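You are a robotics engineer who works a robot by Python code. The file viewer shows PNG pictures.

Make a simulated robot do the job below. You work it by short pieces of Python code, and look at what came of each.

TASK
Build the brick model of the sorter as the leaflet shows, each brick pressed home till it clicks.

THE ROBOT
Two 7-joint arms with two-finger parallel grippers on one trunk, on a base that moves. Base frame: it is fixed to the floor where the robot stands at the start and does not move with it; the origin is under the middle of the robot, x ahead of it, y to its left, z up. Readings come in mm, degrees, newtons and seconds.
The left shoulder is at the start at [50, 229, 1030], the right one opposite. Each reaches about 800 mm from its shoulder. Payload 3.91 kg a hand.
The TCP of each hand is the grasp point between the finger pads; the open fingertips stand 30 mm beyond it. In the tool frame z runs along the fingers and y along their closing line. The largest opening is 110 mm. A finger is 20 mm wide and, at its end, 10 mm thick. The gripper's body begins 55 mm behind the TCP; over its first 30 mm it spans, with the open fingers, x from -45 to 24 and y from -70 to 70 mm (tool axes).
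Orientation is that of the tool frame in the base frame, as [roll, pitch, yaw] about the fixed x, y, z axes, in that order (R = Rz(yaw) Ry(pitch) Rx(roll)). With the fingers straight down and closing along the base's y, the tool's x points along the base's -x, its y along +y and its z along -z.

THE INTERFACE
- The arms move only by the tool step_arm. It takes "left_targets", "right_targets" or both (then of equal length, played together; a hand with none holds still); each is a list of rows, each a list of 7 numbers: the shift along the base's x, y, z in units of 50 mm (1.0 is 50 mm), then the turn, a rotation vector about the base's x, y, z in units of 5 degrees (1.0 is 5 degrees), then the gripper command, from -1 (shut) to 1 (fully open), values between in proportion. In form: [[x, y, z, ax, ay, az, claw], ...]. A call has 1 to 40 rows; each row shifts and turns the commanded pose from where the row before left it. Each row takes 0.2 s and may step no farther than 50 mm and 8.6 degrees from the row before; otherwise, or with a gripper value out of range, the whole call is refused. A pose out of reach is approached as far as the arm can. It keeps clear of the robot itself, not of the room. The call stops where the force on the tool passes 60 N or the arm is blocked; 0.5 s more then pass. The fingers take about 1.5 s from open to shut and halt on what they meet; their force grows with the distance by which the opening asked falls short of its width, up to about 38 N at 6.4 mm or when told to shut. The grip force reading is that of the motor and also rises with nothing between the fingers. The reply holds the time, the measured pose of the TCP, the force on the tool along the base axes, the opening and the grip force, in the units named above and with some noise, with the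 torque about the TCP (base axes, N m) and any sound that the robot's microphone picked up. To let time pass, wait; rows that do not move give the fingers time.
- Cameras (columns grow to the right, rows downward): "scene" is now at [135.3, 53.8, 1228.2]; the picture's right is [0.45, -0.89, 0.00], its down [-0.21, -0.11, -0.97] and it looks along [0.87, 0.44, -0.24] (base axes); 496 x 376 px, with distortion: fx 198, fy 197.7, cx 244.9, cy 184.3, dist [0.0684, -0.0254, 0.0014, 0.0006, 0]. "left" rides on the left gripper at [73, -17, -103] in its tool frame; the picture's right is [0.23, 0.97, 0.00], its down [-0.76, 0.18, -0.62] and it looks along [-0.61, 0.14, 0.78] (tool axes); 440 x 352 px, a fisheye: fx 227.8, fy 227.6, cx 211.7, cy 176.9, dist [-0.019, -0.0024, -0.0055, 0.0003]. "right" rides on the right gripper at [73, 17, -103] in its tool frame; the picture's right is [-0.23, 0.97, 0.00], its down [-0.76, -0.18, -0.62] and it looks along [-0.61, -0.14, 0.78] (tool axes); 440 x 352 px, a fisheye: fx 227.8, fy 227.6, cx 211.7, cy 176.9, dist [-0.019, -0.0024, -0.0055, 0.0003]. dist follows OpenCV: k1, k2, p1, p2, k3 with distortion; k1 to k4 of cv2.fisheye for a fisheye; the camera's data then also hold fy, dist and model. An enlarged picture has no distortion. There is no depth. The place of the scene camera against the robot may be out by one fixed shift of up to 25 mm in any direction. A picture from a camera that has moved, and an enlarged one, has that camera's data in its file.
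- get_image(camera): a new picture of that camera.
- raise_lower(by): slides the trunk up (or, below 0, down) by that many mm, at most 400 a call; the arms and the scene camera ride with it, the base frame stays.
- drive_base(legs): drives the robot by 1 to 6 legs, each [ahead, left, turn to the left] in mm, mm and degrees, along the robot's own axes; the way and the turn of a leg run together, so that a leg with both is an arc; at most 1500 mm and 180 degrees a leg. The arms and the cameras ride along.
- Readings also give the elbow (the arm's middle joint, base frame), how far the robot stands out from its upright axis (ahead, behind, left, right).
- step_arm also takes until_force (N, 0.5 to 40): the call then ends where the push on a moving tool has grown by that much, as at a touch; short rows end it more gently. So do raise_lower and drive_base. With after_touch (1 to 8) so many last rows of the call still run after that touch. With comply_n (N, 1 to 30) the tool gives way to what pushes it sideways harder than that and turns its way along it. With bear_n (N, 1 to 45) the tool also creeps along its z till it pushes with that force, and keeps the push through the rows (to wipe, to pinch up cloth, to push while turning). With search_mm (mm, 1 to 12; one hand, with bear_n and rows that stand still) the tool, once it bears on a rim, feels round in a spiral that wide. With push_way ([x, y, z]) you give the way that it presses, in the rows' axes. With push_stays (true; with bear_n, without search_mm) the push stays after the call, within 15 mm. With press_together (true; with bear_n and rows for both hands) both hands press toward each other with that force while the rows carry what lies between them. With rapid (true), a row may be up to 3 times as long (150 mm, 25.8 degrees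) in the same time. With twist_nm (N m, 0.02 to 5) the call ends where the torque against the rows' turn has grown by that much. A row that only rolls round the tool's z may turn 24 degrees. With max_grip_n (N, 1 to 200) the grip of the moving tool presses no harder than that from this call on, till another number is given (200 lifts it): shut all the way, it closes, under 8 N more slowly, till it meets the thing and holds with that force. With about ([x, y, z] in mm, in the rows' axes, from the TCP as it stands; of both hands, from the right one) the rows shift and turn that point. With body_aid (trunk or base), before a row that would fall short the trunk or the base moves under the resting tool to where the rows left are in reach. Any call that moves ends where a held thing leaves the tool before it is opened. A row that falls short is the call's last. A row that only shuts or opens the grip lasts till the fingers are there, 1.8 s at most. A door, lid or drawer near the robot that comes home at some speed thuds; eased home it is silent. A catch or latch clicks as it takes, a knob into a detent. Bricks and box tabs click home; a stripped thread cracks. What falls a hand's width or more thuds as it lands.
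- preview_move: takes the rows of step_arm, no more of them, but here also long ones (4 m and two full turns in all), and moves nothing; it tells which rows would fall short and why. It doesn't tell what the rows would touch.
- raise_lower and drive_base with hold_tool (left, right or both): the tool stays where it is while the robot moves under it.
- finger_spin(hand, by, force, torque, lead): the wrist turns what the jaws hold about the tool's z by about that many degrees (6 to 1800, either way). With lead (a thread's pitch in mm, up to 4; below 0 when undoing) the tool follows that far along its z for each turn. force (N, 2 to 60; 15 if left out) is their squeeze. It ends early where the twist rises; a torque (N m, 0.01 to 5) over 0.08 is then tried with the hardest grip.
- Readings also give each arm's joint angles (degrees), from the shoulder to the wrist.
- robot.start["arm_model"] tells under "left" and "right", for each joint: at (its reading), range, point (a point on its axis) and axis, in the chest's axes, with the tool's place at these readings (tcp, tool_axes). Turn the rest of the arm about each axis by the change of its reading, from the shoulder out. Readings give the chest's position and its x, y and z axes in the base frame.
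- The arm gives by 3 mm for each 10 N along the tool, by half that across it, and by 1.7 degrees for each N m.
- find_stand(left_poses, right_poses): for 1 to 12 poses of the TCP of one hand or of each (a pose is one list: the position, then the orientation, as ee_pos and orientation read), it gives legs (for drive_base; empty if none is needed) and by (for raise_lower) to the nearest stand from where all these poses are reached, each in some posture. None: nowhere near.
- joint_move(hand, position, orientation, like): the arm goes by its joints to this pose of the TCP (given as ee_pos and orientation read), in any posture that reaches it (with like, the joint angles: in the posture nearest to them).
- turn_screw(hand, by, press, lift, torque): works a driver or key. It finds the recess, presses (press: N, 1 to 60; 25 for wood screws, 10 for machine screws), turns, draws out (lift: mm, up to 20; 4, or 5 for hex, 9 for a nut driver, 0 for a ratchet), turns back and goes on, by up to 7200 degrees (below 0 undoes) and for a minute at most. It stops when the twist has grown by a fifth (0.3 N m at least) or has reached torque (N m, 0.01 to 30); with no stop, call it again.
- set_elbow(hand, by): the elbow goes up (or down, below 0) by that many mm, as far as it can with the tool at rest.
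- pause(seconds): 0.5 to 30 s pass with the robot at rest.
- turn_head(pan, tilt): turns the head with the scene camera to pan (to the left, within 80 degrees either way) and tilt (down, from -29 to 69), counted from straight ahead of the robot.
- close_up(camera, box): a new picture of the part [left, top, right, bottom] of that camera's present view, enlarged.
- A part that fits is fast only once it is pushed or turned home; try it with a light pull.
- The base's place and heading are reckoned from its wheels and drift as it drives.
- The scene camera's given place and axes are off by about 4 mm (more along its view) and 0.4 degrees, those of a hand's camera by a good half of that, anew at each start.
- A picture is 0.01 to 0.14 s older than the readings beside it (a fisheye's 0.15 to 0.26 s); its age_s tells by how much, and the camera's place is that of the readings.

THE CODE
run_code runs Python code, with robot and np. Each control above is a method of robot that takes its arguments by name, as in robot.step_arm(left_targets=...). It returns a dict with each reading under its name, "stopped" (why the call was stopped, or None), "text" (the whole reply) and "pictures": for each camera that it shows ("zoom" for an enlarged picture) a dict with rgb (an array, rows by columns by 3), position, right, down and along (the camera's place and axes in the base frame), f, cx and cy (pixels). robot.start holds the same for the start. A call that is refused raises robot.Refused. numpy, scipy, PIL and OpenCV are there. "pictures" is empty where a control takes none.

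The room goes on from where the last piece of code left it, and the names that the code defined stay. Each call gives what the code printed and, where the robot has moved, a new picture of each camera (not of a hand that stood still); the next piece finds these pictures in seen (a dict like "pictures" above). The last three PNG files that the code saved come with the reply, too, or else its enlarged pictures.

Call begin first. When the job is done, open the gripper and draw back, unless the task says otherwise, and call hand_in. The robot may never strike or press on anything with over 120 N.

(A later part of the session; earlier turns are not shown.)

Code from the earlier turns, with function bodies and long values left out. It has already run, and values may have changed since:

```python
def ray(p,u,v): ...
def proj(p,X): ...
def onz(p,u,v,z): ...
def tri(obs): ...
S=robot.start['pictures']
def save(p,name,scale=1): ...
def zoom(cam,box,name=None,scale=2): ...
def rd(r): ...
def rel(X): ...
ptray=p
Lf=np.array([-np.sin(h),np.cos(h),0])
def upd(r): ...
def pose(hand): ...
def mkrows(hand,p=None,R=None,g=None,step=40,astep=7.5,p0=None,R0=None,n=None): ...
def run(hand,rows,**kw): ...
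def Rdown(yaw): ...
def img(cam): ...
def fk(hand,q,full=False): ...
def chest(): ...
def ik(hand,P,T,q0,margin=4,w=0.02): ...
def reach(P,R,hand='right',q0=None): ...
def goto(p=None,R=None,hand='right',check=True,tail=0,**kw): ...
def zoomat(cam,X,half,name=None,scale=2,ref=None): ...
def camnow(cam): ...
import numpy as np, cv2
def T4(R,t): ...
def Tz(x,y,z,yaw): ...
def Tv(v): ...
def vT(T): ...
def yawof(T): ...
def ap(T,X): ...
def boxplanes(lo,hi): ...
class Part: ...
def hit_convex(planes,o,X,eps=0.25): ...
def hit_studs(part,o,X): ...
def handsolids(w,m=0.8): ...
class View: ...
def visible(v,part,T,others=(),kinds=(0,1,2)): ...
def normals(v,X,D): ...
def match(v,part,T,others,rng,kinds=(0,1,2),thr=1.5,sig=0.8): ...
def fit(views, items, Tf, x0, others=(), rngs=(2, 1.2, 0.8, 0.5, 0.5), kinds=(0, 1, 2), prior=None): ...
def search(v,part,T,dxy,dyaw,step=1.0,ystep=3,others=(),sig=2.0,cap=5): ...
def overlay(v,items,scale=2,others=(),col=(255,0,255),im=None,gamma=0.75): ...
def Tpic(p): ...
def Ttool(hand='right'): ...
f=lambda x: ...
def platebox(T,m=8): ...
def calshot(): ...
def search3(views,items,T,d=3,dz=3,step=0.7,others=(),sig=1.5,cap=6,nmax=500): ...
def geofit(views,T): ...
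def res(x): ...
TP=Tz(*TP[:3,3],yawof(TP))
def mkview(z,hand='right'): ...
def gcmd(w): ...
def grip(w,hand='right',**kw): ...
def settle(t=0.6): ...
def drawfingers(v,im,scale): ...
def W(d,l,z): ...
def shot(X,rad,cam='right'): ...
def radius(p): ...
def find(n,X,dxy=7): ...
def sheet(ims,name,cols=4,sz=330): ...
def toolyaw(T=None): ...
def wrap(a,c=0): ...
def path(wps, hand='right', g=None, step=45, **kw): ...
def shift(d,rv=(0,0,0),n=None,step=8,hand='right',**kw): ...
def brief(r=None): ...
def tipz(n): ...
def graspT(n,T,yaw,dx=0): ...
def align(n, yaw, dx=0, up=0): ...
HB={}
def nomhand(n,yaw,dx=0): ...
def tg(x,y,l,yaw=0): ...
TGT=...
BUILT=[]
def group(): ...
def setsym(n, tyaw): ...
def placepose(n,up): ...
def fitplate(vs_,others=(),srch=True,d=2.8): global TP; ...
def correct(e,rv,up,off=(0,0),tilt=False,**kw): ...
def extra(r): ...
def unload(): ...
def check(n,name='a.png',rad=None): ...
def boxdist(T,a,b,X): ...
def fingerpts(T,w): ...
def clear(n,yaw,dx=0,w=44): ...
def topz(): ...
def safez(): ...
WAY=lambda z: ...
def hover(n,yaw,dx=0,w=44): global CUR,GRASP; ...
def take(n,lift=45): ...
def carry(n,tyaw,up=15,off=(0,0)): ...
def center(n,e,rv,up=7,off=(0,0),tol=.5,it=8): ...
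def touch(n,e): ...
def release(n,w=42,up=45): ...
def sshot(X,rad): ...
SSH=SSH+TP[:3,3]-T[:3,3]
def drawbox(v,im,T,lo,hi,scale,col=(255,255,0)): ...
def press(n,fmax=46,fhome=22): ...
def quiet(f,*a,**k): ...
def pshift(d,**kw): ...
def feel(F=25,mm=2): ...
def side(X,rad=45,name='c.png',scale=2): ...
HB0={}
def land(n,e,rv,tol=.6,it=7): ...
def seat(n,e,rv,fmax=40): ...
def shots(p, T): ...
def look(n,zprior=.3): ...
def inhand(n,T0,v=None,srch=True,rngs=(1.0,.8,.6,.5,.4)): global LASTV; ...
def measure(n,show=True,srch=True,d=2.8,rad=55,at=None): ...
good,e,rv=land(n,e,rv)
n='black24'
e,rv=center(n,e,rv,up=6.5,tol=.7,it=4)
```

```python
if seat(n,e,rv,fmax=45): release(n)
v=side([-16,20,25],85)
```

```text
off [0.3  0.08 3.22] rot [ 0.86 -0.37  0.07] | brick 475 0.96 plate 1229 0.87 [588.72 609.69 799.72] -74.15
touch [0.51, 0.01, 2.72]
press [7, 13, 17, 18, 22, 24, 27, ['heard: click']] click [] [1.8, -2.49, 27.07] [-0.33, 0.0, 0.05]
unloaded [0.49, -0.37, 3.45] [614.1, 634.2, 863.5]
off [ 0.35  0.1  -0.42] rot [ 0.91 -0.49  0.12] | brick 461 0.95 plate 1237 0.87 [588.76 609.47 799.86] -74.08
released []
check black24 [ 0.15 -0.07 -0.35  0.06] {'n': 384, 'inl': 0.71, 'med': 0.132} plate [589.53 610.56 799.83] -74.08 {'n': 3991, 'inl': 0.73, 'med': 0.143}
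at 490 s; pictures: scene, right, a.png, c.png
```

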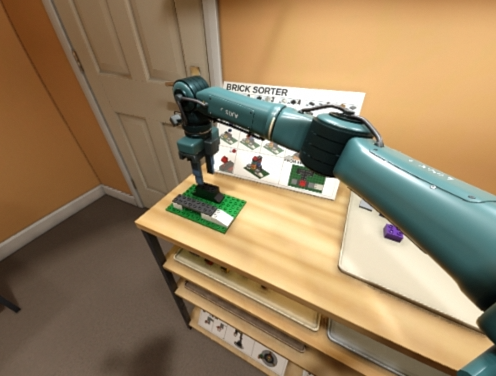

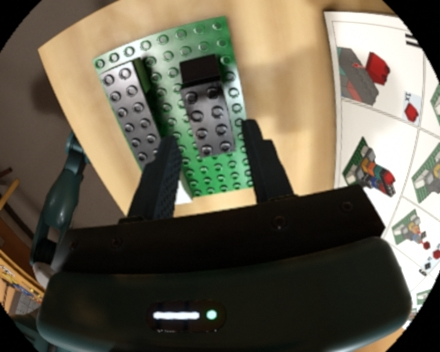

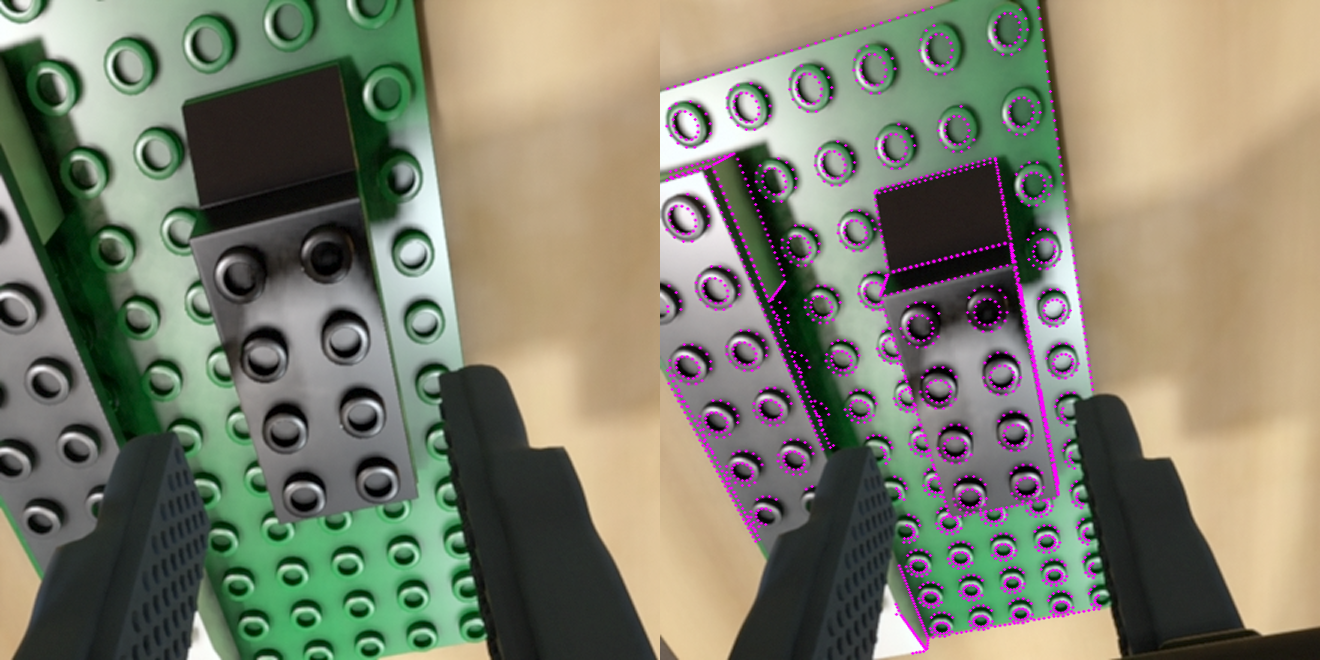

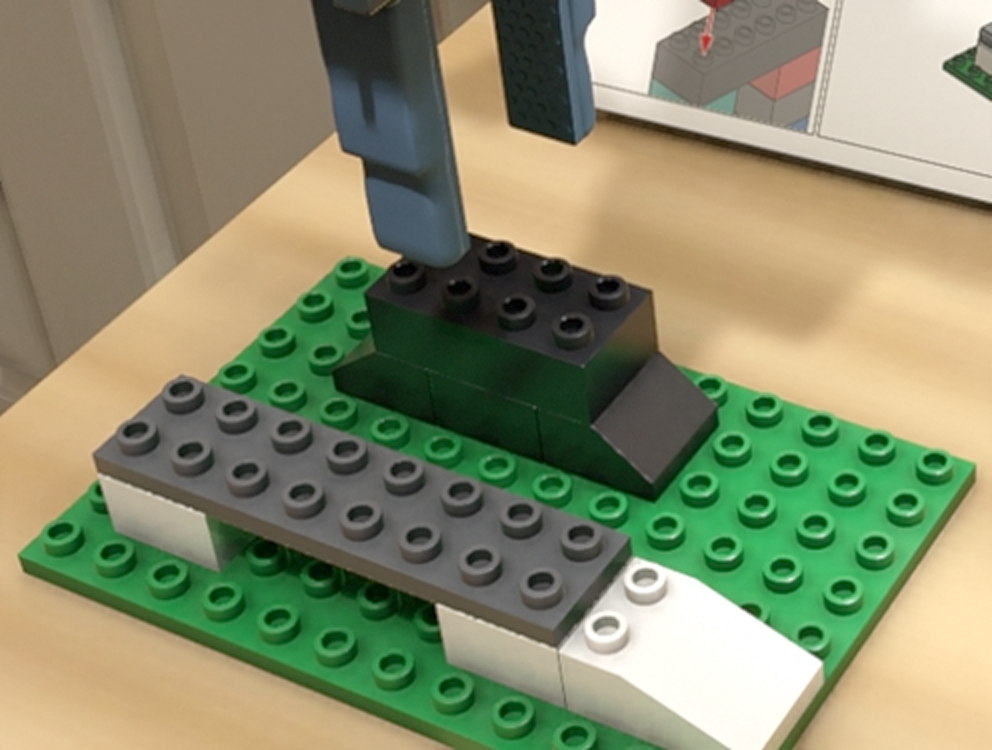

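```python
n='yellow'; hover(n,-100); take(n); e,rv=carry(n,-74,up=16); e,rv=center(n,e,rv,up=6.5,tol=.7,it=4)
good,e,rv=land(n,e,rv); print(good)
```

```text
(-100, np.float64(62.5), 'purple', np.float64(175.4), 'ik', np.float64(0.0), array([100., -25.]))
look yellow [898.43 111.63 802.93] -9.5 {'n': 261, 'inl': 0.97, 'med': 0.06}
hover err [-2.07  0.87  1.59] [ 0.19 -0.03 -0.2 ]
look yellow [899.02 113.54 804.2 ] -9.5 {'n': 259, 'inl': 0.95, 'med': 0.089}
  down err [ 1.84 -0.49 -3.13] [-0.08  0.34  0.33] [0.07, 0.0, 0.11]
look yellow [897.4  113.18 801.72] -9.6 {'n': 256, 'inl': 0.96, 'med': 0.066}
  down err [-0.82  0.17 -0.94] [ 0.21 -0.01 -0.11] [0.34, 0.1, 0.39]
  grip 30.4 37.9 [-0.06, 0.46, -0.23] []
  lifted 30.4 [-0.09, 0.0, 0.26] []
  in hand [-0.1   0.07 38.4 ] [ 0.07 -0.28 -0.46  0.92 -0.15 -0.05] {'n': 180, 'inl': 0.94, 'med': 0.048}
off [-1.49 -0.32 14.85] rot [0.27 0.51 0.36] | brick 191 0.96 plate 1722 0.81 [587.7  611.18 799.84] -74.1
off [1.64 1.17 6.58] rot [-0.02  0.34 -0.3 ] | brick 188 0.94 plate 1689 0.79 [588.8  610.39 800.51] -74.07
off [0.05 0.35 6.77] rot [-0.01  0.42 -0.23] | brick 189 0.95 plate 1722 0.81 [588.82 611.24 799.8 ] -74.07
off [ 0.51 -0.09  2.44] rot [0.14 0.52 0.03] | brick 188 0.93 plate 1657 0.79 [590.58 610.96 800.31] -74.3
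touch [0.13, -0.53, 3.39]
True
at 513 s; pictures: scene, right, b.png, a.png
```

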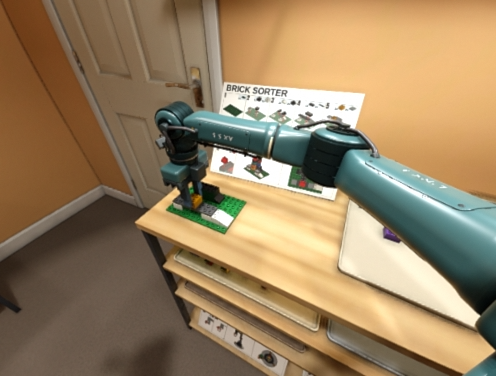

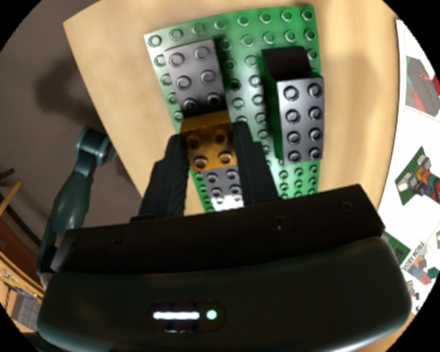

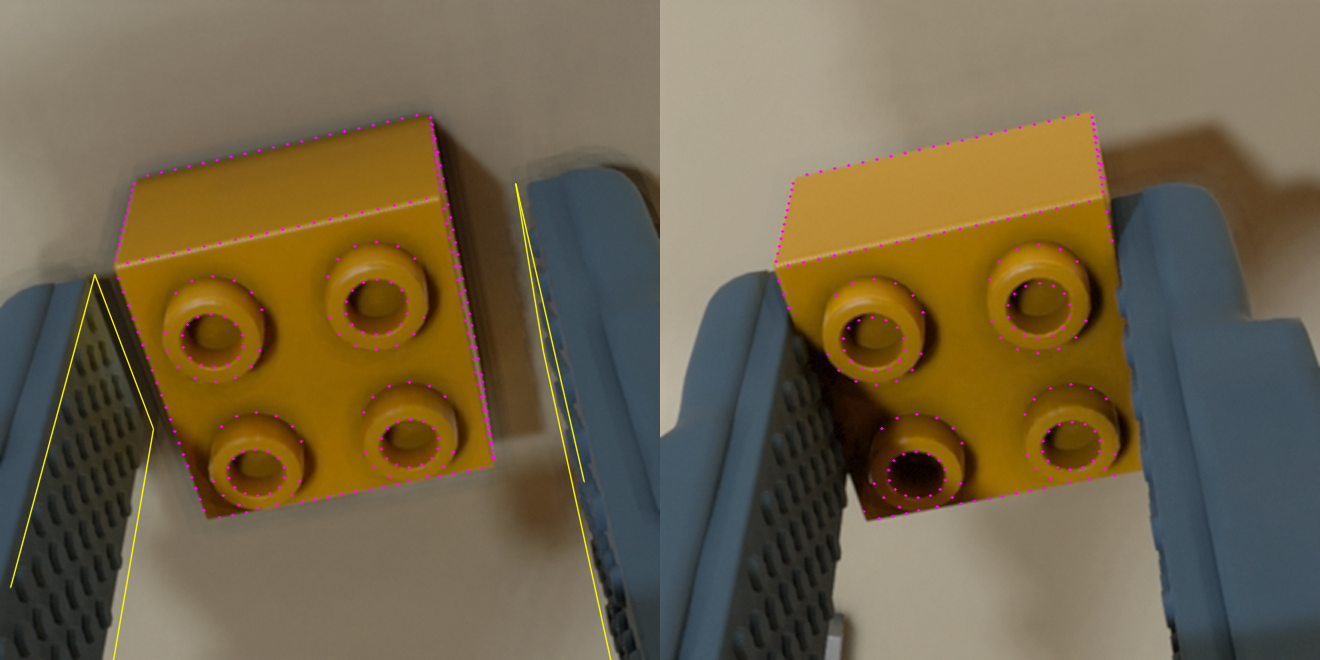

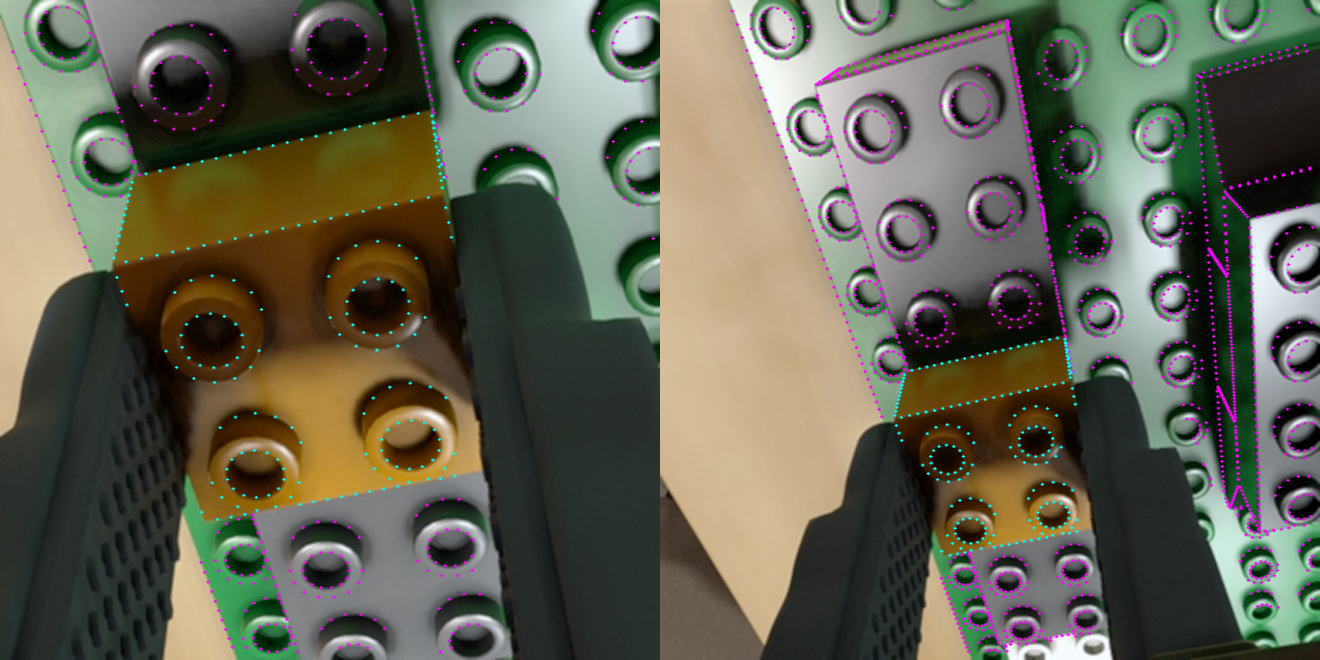

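```python
ok=press(n,40); unload(); e,rv=measure(n); assert ok and e[2]<1.3
release(n)
n='tileA'; hover(n,-82)
```

```text
press [8, 9, 12, ['heard: click'], 18, 23] click [] [1.22, -2.36, 23.01] [-0.34, -0.08, 0.01]
unloaded [-0.24, -0.45, 3.68] [553.4, 617.6, 869.7]
off [ 0.58 -0.17 -0.85] rot [0.29 0.32 0.1 ] | brick 166 0.93 plate 1695 0.8 [587.85 610.65 799.2 ] -74.39
released []
check yellow [-0.06 -0.41 -0.75 -0.2 ] {'n': 232, 'inl': 0.95, 'med': 0.065} plate [589.73 611.74 800.12] -74.43 {'n': 4034, 'inl': 0.74, 'med': 0.143}
(-82, np.float64(21.7), 'blue', np.float64(32.5), 'ik', np.float64(0.0), array([ 91., -27.]))
look tileA [890.88 270.55 803.51] 7.7 {'n': 125, 'inl': 0.98, 'med': 0.034}
hover err [-0.6   1.63 -2.48] [ 0.17  0.33 -0.47]
at 529 s; pictures: scene, right, a.png, b.png
```

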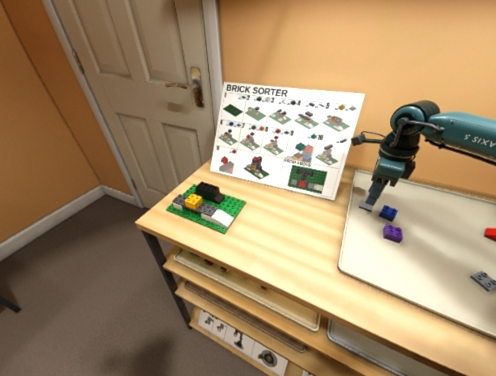

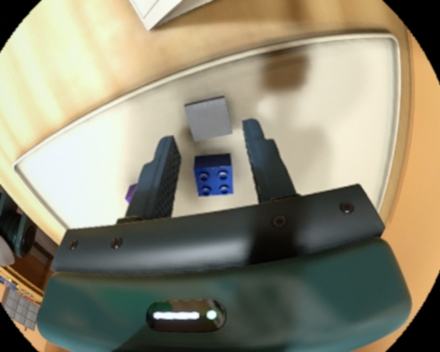

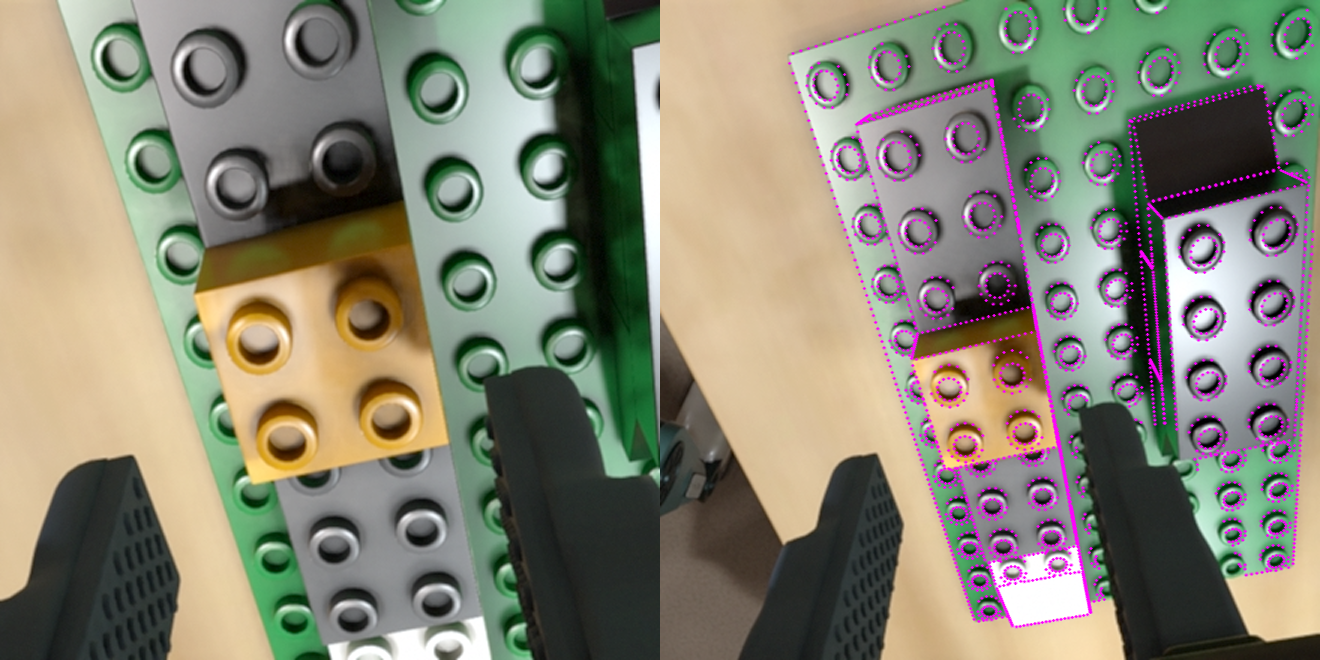

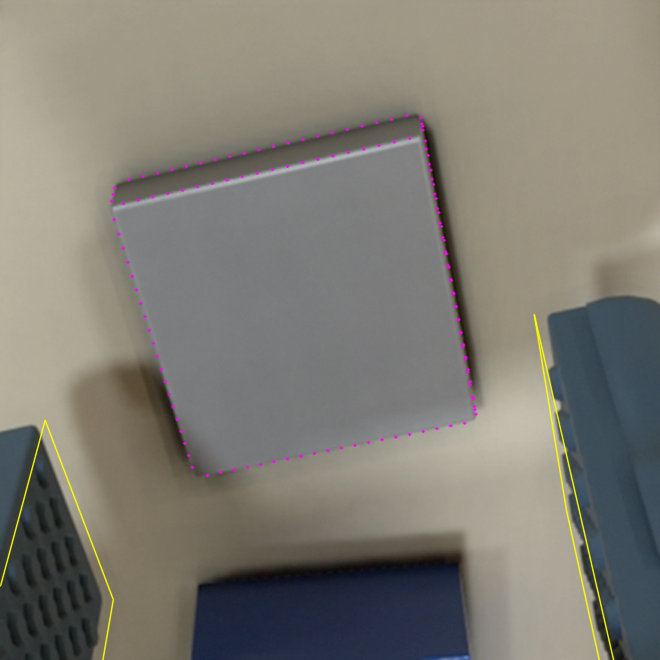

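```python
v=sshot(W(740,-160,930),170); vsc=v
im=overlay(v,[],2.4); drawbox(v,im,v.Ttool,[68,2,-130],[105,32,-95],2.4,(0,255,255)); save(im,'a.png')
print(rel(pose('right')[0]))
```

```text
[ 700.19 -238.68  867.8 ]
at 529 s; pictures: a.png
```

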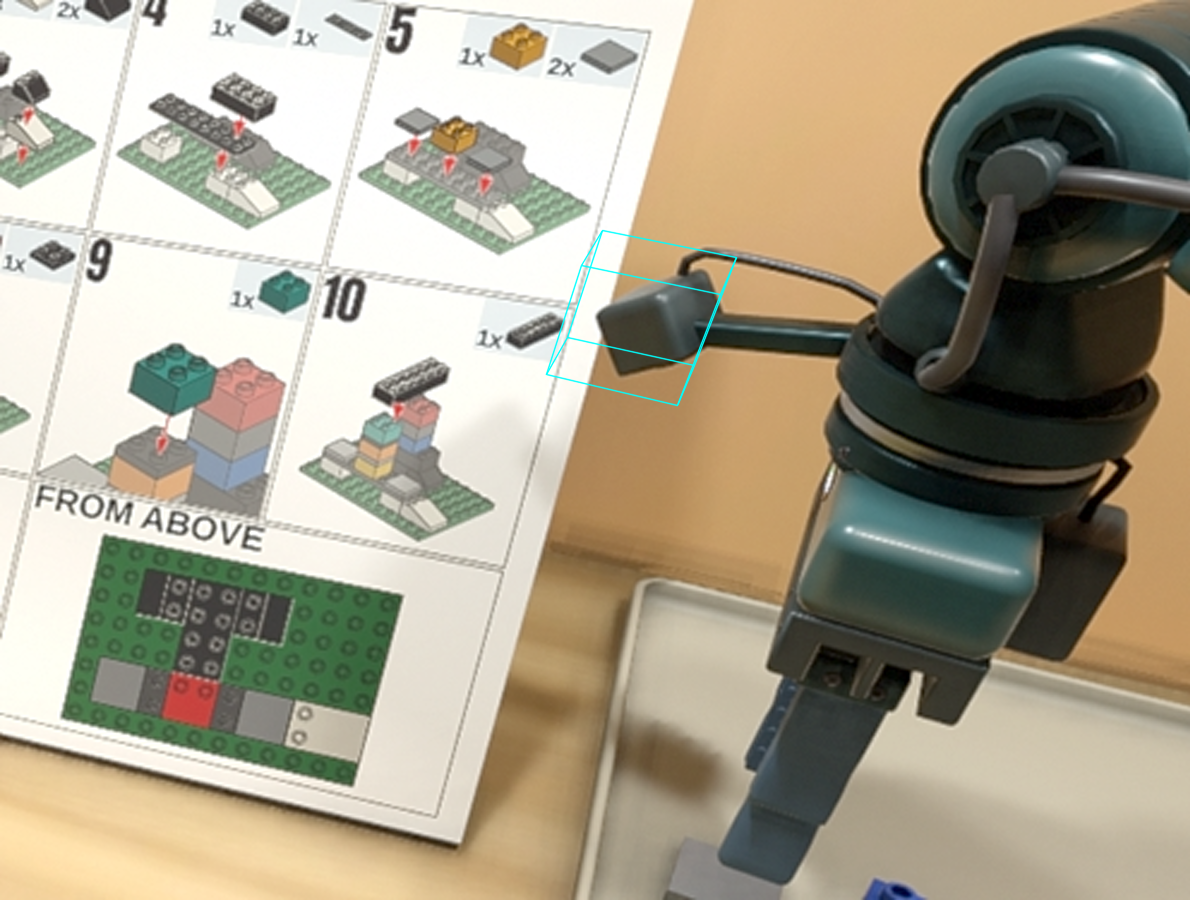

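```python
b=v.onz(461/2.4,845/2.4,802); print('corner',rel(b))
def onlat(v,u,w,lat):
    d=v.T[:3,:3]@np.array([(u-v.cx)/v.f,(w-v.cy)/v.f,1]);o=v.T[:3,3]; return o+d*(lat-rel(o)[1])/(d@Lf)
print('cam',rel(v.T[:3,3]))
for u,w in [(550,520),(585,395),(693,0)]: print(rel(onlat(v,u/2.4,w/2.4,rel(b)[1])))
# top corner from two earlier scene pictures
pa=dict(ptray); X,e=tri([(S['scene'],263,167),(pa,154.5,82.5)]); print('top',rel(X+SSH),e)
for P in ([73,17,-103],[97,2,-112],[97,32,-112],[85,32,-95]): print(rel(ap(Ttool(),np.array(P,float))))
```

```text
corner [ 685.63 -154.95  802.  ]
cam [ 175.8   -97.55 1205.94]
[ 769.83 -154.95  885.56]
[ 800.34 -154.95  919.61]
[ 907.57 -154.95 1025.26]
top [ 811.8  -140.57 1066.21] [1.2, 1.2]
[ 727.7  -168.44  970.45]
[ 716.4  -142.44  979.29]
[ 746.07 -146.87  979.35]
[ 744.31 -158.83  962.41]
at 529 s; pictures: none, as the robot has not moved
```

```python
path([(W(660,-300,905),None),(W(640,-330,915),-262)])
hover(n,-262); take(n)
```

```text
(-262, np.float64(23.4), 'blue', np.float64(30.8), 'ik', np.float64(0.0), array([ 91., 154.]))
look tileA [889.66 271.39 802.38] 7.6 {'n': 117, 'inl': 0.91, 'med': 0.045}
hover err [-2.36  0.7  -1.23] [ 0.2  -0.27 -0.31]
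look tileA [888.08 271.83 802.96] 7.1 {'n': 124, 'inl': 0.94, 'med': 0.068}
  down err [-1.13  1.09 -0.98] [-0.09  0.12 -0.23] [-0.14, 0.07, 0.15]
look tileA [889.78 270.84 802.15] 6.9 {'n': 123, 'inl': 0.94, 'med': 0.088}
  down err [ 0.27 -1.17 -0.13] [-0.13  0.15 -0.51] [0.0, 0.24, 0.16]
look tileA [890.11 270.48 803.5 ] 6.9 {'n': 126, 'inl': 0.94, 'med': 0.072}
  down err [0.16 0.24 0.07] [ 0.04 -0.11  0.05] [0.08, 0.13, -0.1]
  grip 30.8 37.7 [0.31, 0.09, 0.08] []
  lifted 30.8 [-0.07, 0.28, -0.24] []
  in hand [-0.14  0.07 31.26] [-0.07 -0.09 -0.03 -0.15  0.1   0.27] {'n': 74, 'inl': 0.99, 'med': 0.045}
at 545 s; pictures: scene, right, b.png
```

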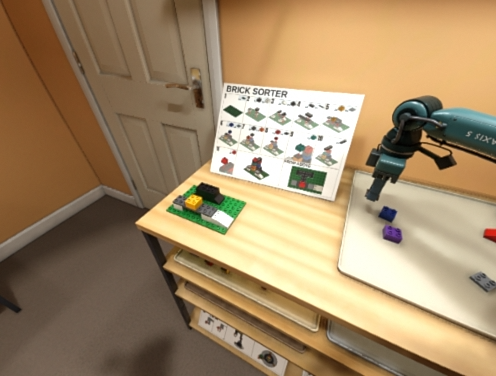

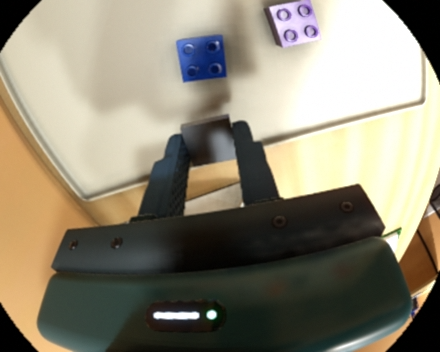

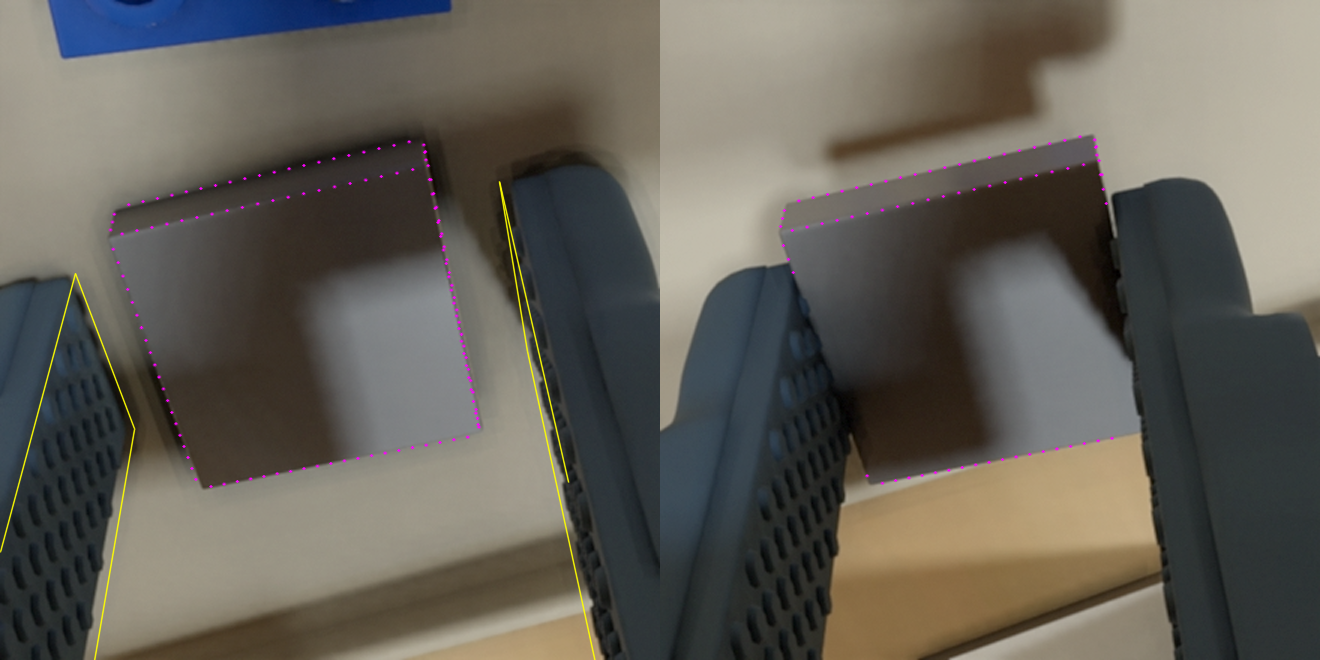

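```python
e,rv=carry(n,-74.3,up=16); e,rv=center(n,e,rv,up=6.5,tol=.7,it=4)
good,e,rv=land(n,e,rv); print(good)
```

```text
off [-1.89  0.51 15.89] rot [ 0.07 -0.39 -0.65] | brick 74 0.99 plate 1277 0.84 [589.26 611.69 799.14] -74.29
off [-0.11  0.26  7.13] rot [-0.22 -0.45 -0.37] | brick 72 1.0 plate 1283 0.83 [589.69 611.28 799.41] -74.34
off [-0.4   0.29  3.29] rot [ 0.26 -0.27 -0.11] | brick 73 0.99 plate 1291 0.83 [588.92 611.35 799.21] -74.36
touch [0.27, 0.56, 2.52]
True
at 557 s; pictures: scene, right, a.png
```

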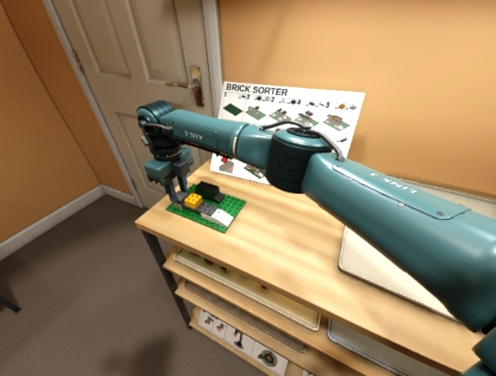

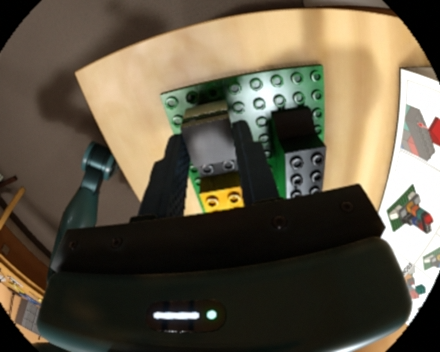

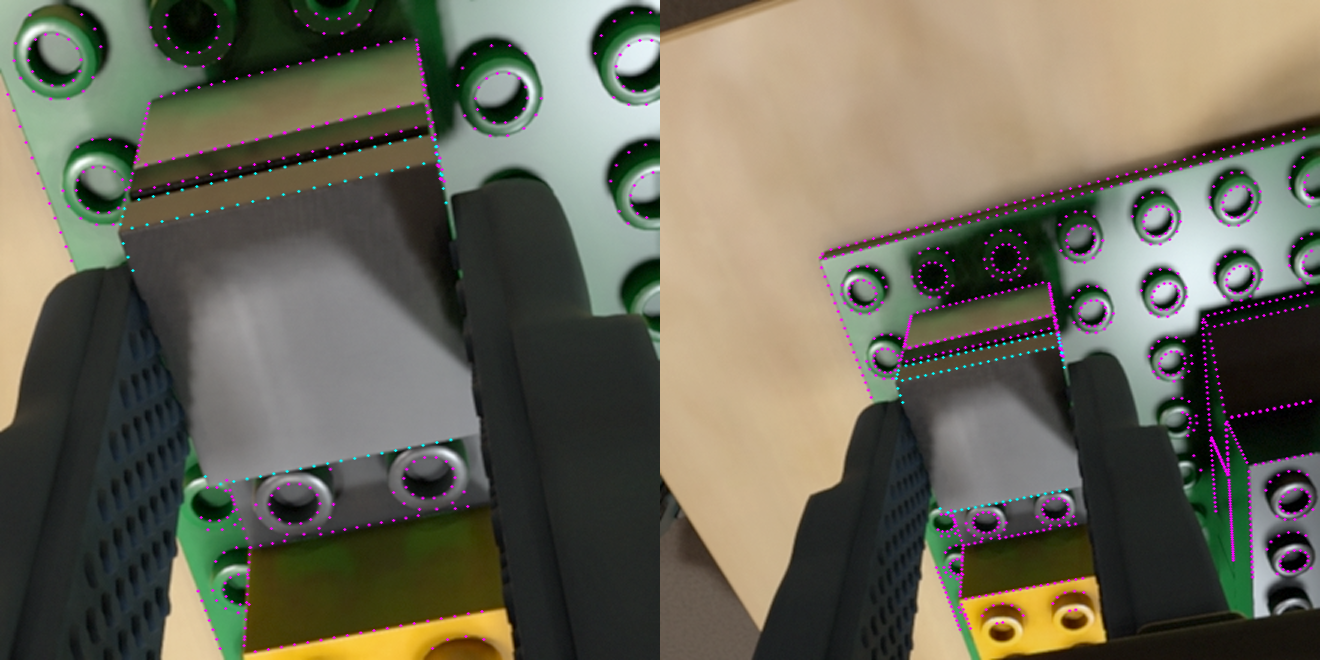

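```python
ok=press(n,40); unload(); e,rv=measure(n); assert ok and e[2]<1.3
release(n)
n='tileB'; hover(n,-149)
```

```text
press [7, 13, 18, 23, 25, 28, 30, 33, 35, 38, 38, 36, 38, 42] NO CLICK [] [2.31, -6.29, 41.44] [-0.07, -0.03, -0.03]
unloaded [-0.79, 0.07, 1.73] [540.1, 664.3, 862.6]
off [ 0.4  -0.39 -1.87] rot [ 0.64  0.6  -0.22] | brick 36 0.94 plate 1250 0.82 [590.92 611.42 799.86] -74.35
Traceback (most recent call last):
  File "code82", line 2, in <module>
    ok=press(n,40); unload(); e,rv=measure(n); assert ok and e[2]<1.3
                                                      ^^^^^^^^^^^^^^^
AssertionError
at 578 s; pictures: scene, right, a.png
```

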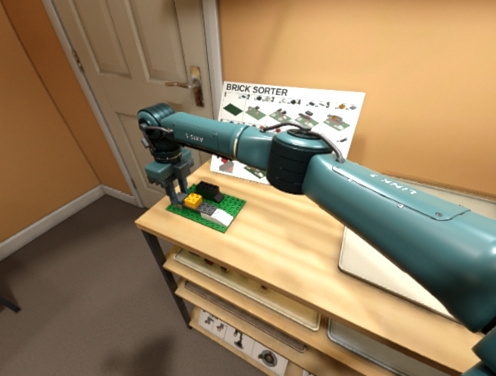

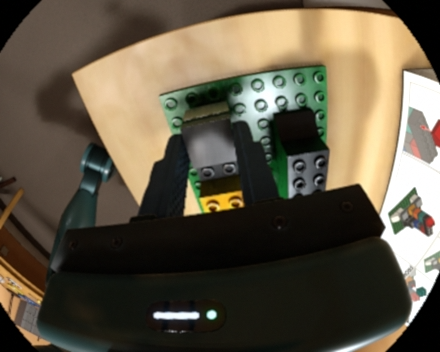

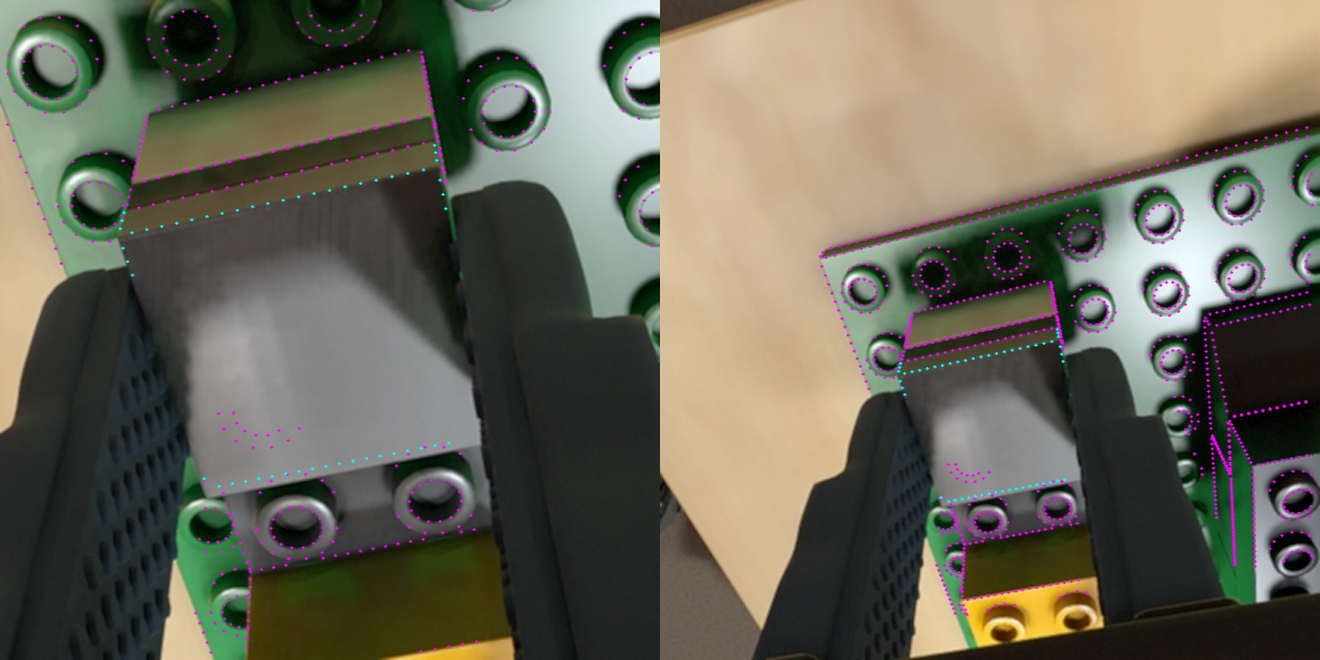

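```python
old=HB0.pop(n); HB[n]=T4(np.eye(3),[0,0,-1.5])@old; e,rv=measure(n); print(HB[n][:3,3],old[:3,3])
v=side([-64,-32,32],38,scale=2.2)
```

```text
off [ 0.24 -0.2  -0.16] rot [ 0.54 -2.02 -0.07] | brick 54 1.0 plate 1280 0.81 [590.92 611.43 799.87] -74.36
[-0.07  0.22 29.43] [-0.14  0.07 31.26]
at 578 s; pictures: a.png, c.png
```

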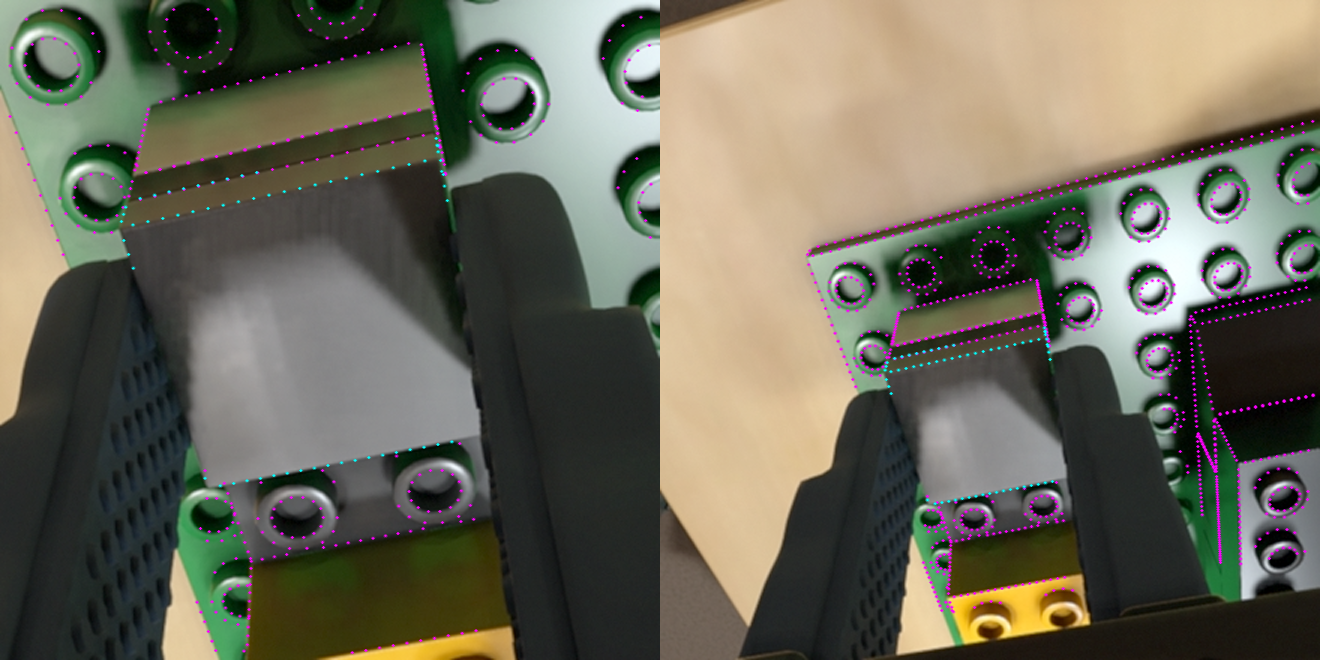

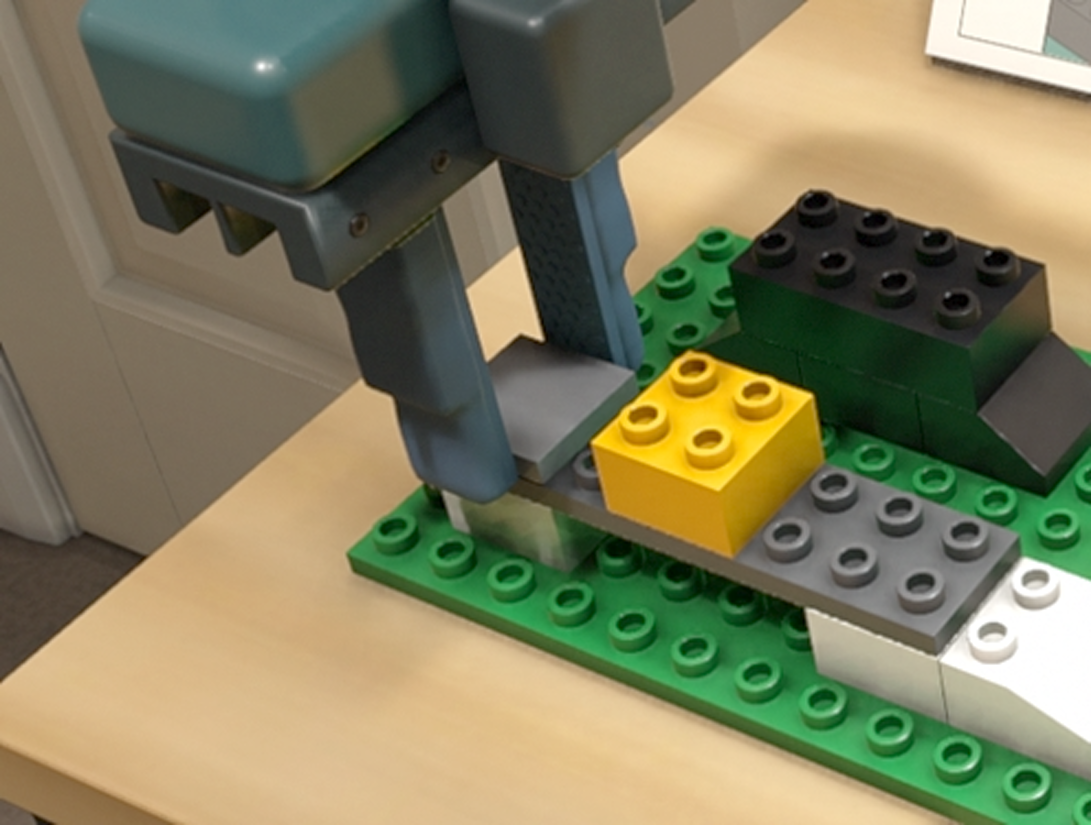

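```python
r=grip(42); print(extra(r)); r=shift([0,0,22],step=6); print(extra(r)); r=grip(2); settle(); print(brief())
v=side([-64,-32,32],38,scale=2.2)
BUILT.append(n); check(n); BUILT.pop()
```

```text
[]
[]
{'ee_pos': [540.6, 663.6, 882.8], 'orientation': [180.0, -0.4, 105.6], 'contact_force': [0.4, -0.6, -0.4], 'moment': [-0.01, -0.01, 0.01], 'gripper_width': 0.0, 'grip_force': 28.2}
check tileA [ 0.23  0.95 -2.61 -0.03] {'n': 74, 'inl': 0.95, 'med': 0.028} plate [589.9  611.15 799.86] -74.42 {'n': 3012, 'inl': 0.73, 'med': 0.144}
at 581 s; pictures: scene, right, c.png, a.png
```

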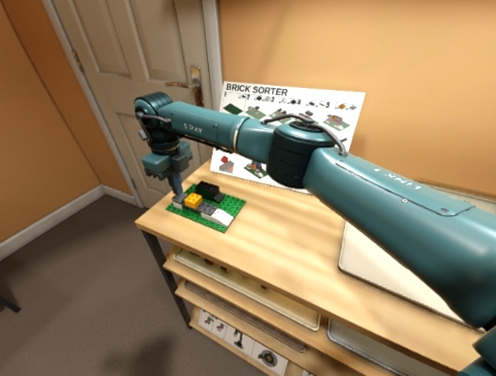

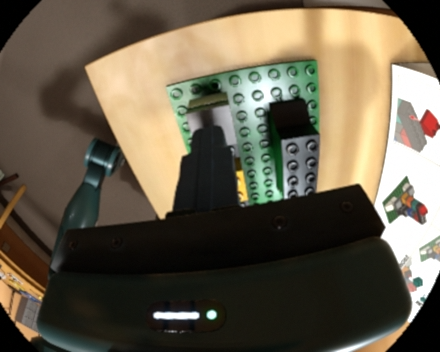

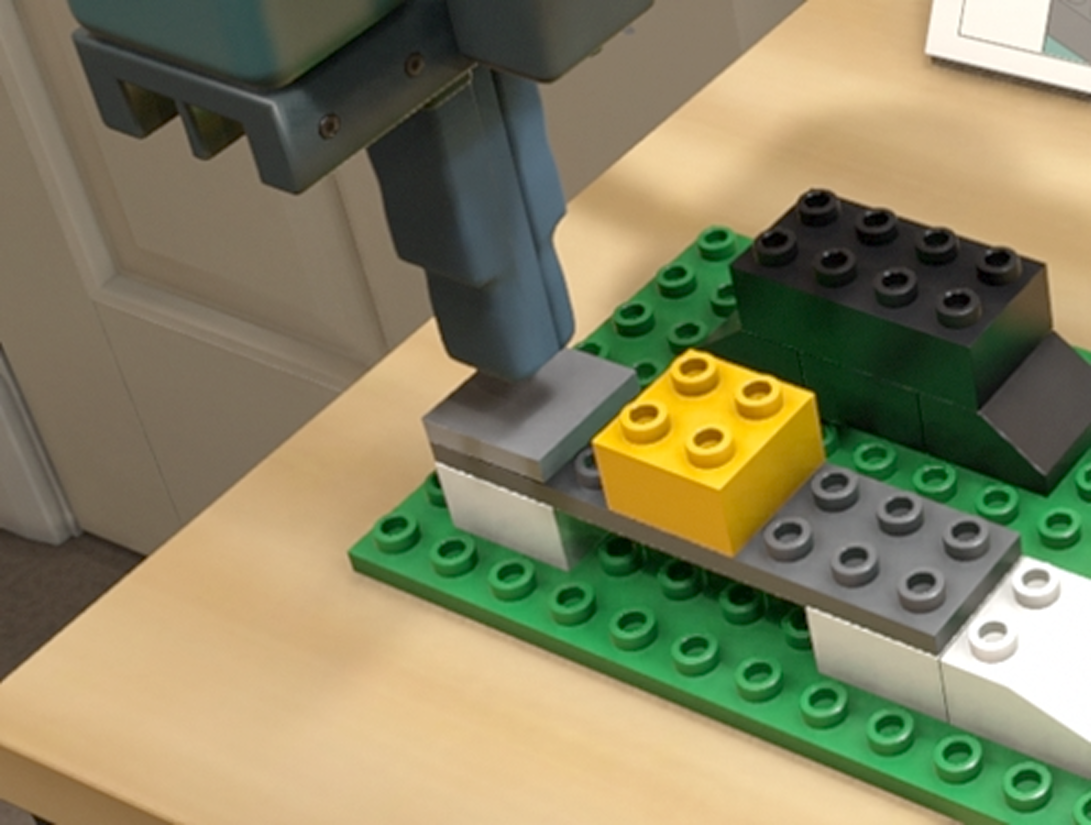

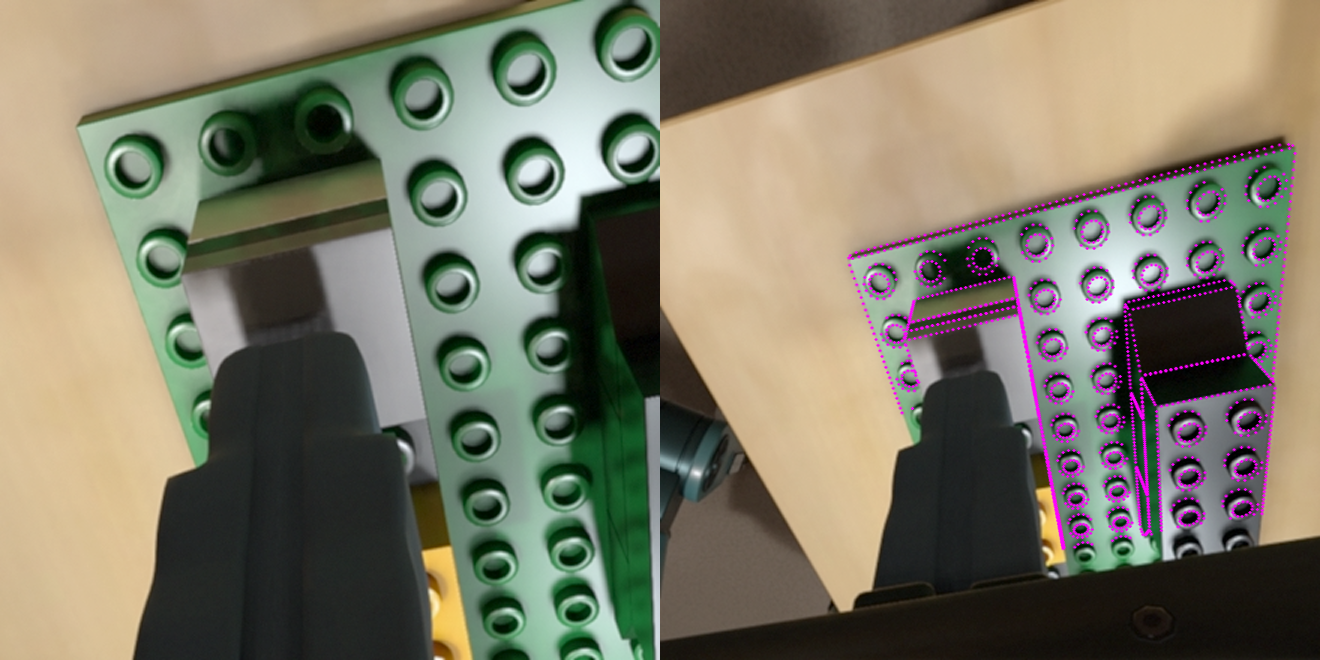

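```python
tipxy=ap(TP@TGT[n],np.array([0,0,6.4]))+TP[:3,0]*2
d=tipxy+[0,0,30+4]-pose('right')[0]; print(d); shift(d,until_force=4); settle()
ok=press(n,38); v=side([-64,-32,32],38,scale=2.2); unload()
```

```text
[  1.82  -1.33 -10.54]
press [1, 4, ['heard: click'], 11, 16, 19, 24] click [] [0.91, -3.02, 24.53] [-0.15, -0.06, -0.01]
unloaded [0.01, 0.21, 3.53] [543.2, 661.9, 867.1]
at 593 s; pictures: scene, right, c.png
```

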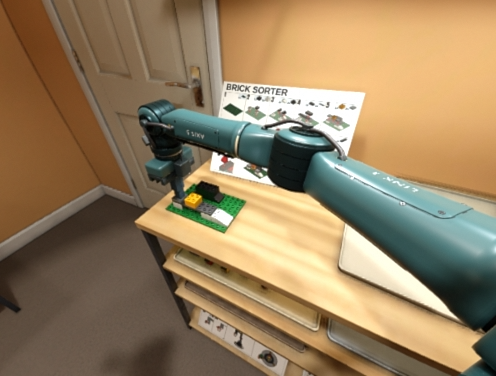

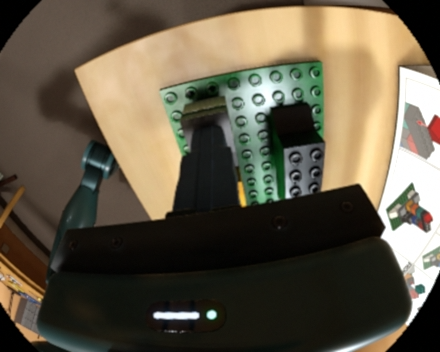

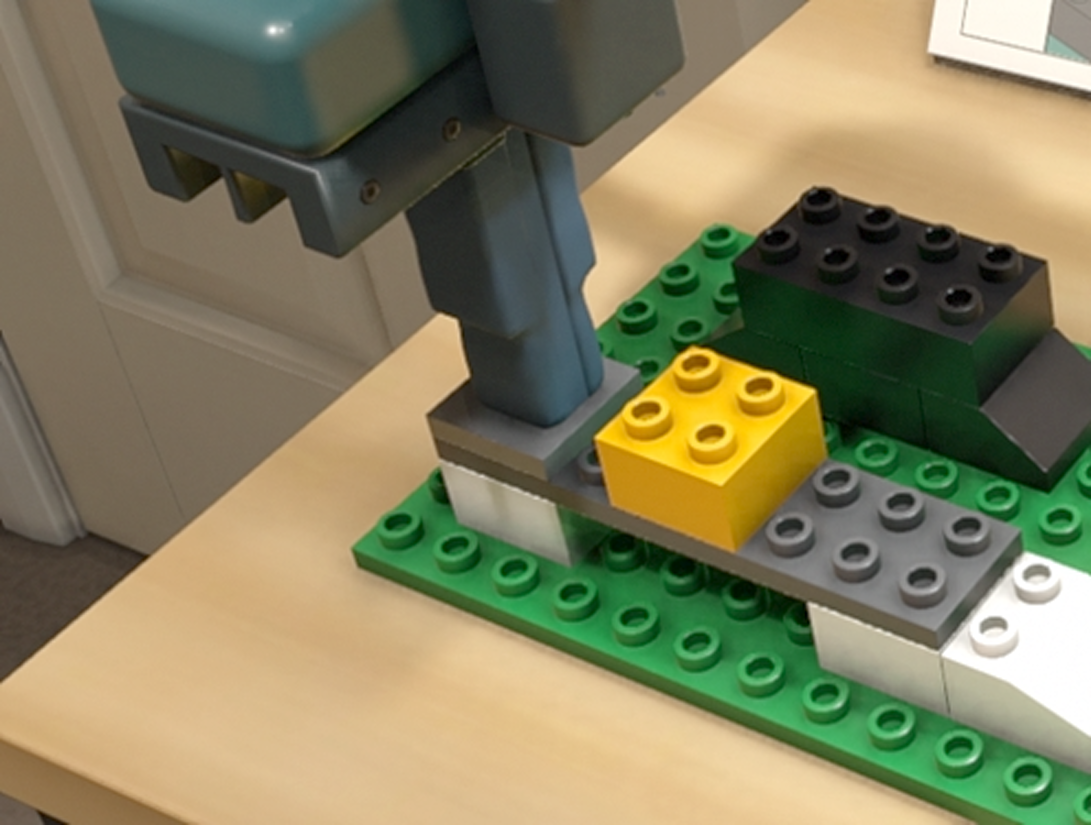

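```python
shift([0,0,40],step=10); BUILT.append(n); grip(44); settle(); check(n)
n='tileB'; hover(n,-149)
```

```text
check tileA [ 0.08  0.47 -1.23 -0.6 ] {'n': 108, 'inl': 0.93, 'med': 0.097} plate [589.85 611.99 798.96] -74.35 {'n': 3365, 'inl': 0.72, 'med': 0.152}
(-149, np.float64(17.5), 'orange', np.float64(10.8), 'ik', np.float64(0.0), array([ 75., -14.]))
look tileB [ 950.46 -103.61  804.05] 31.0 {'n': 106, 'inl': 0.96, 'med': 0.029}
hover err [ 0.66 -3.23  3.69] [ 0.5   0.19 -0.18]
at 602 s; pictures: scene, right, a.png, b.png
```

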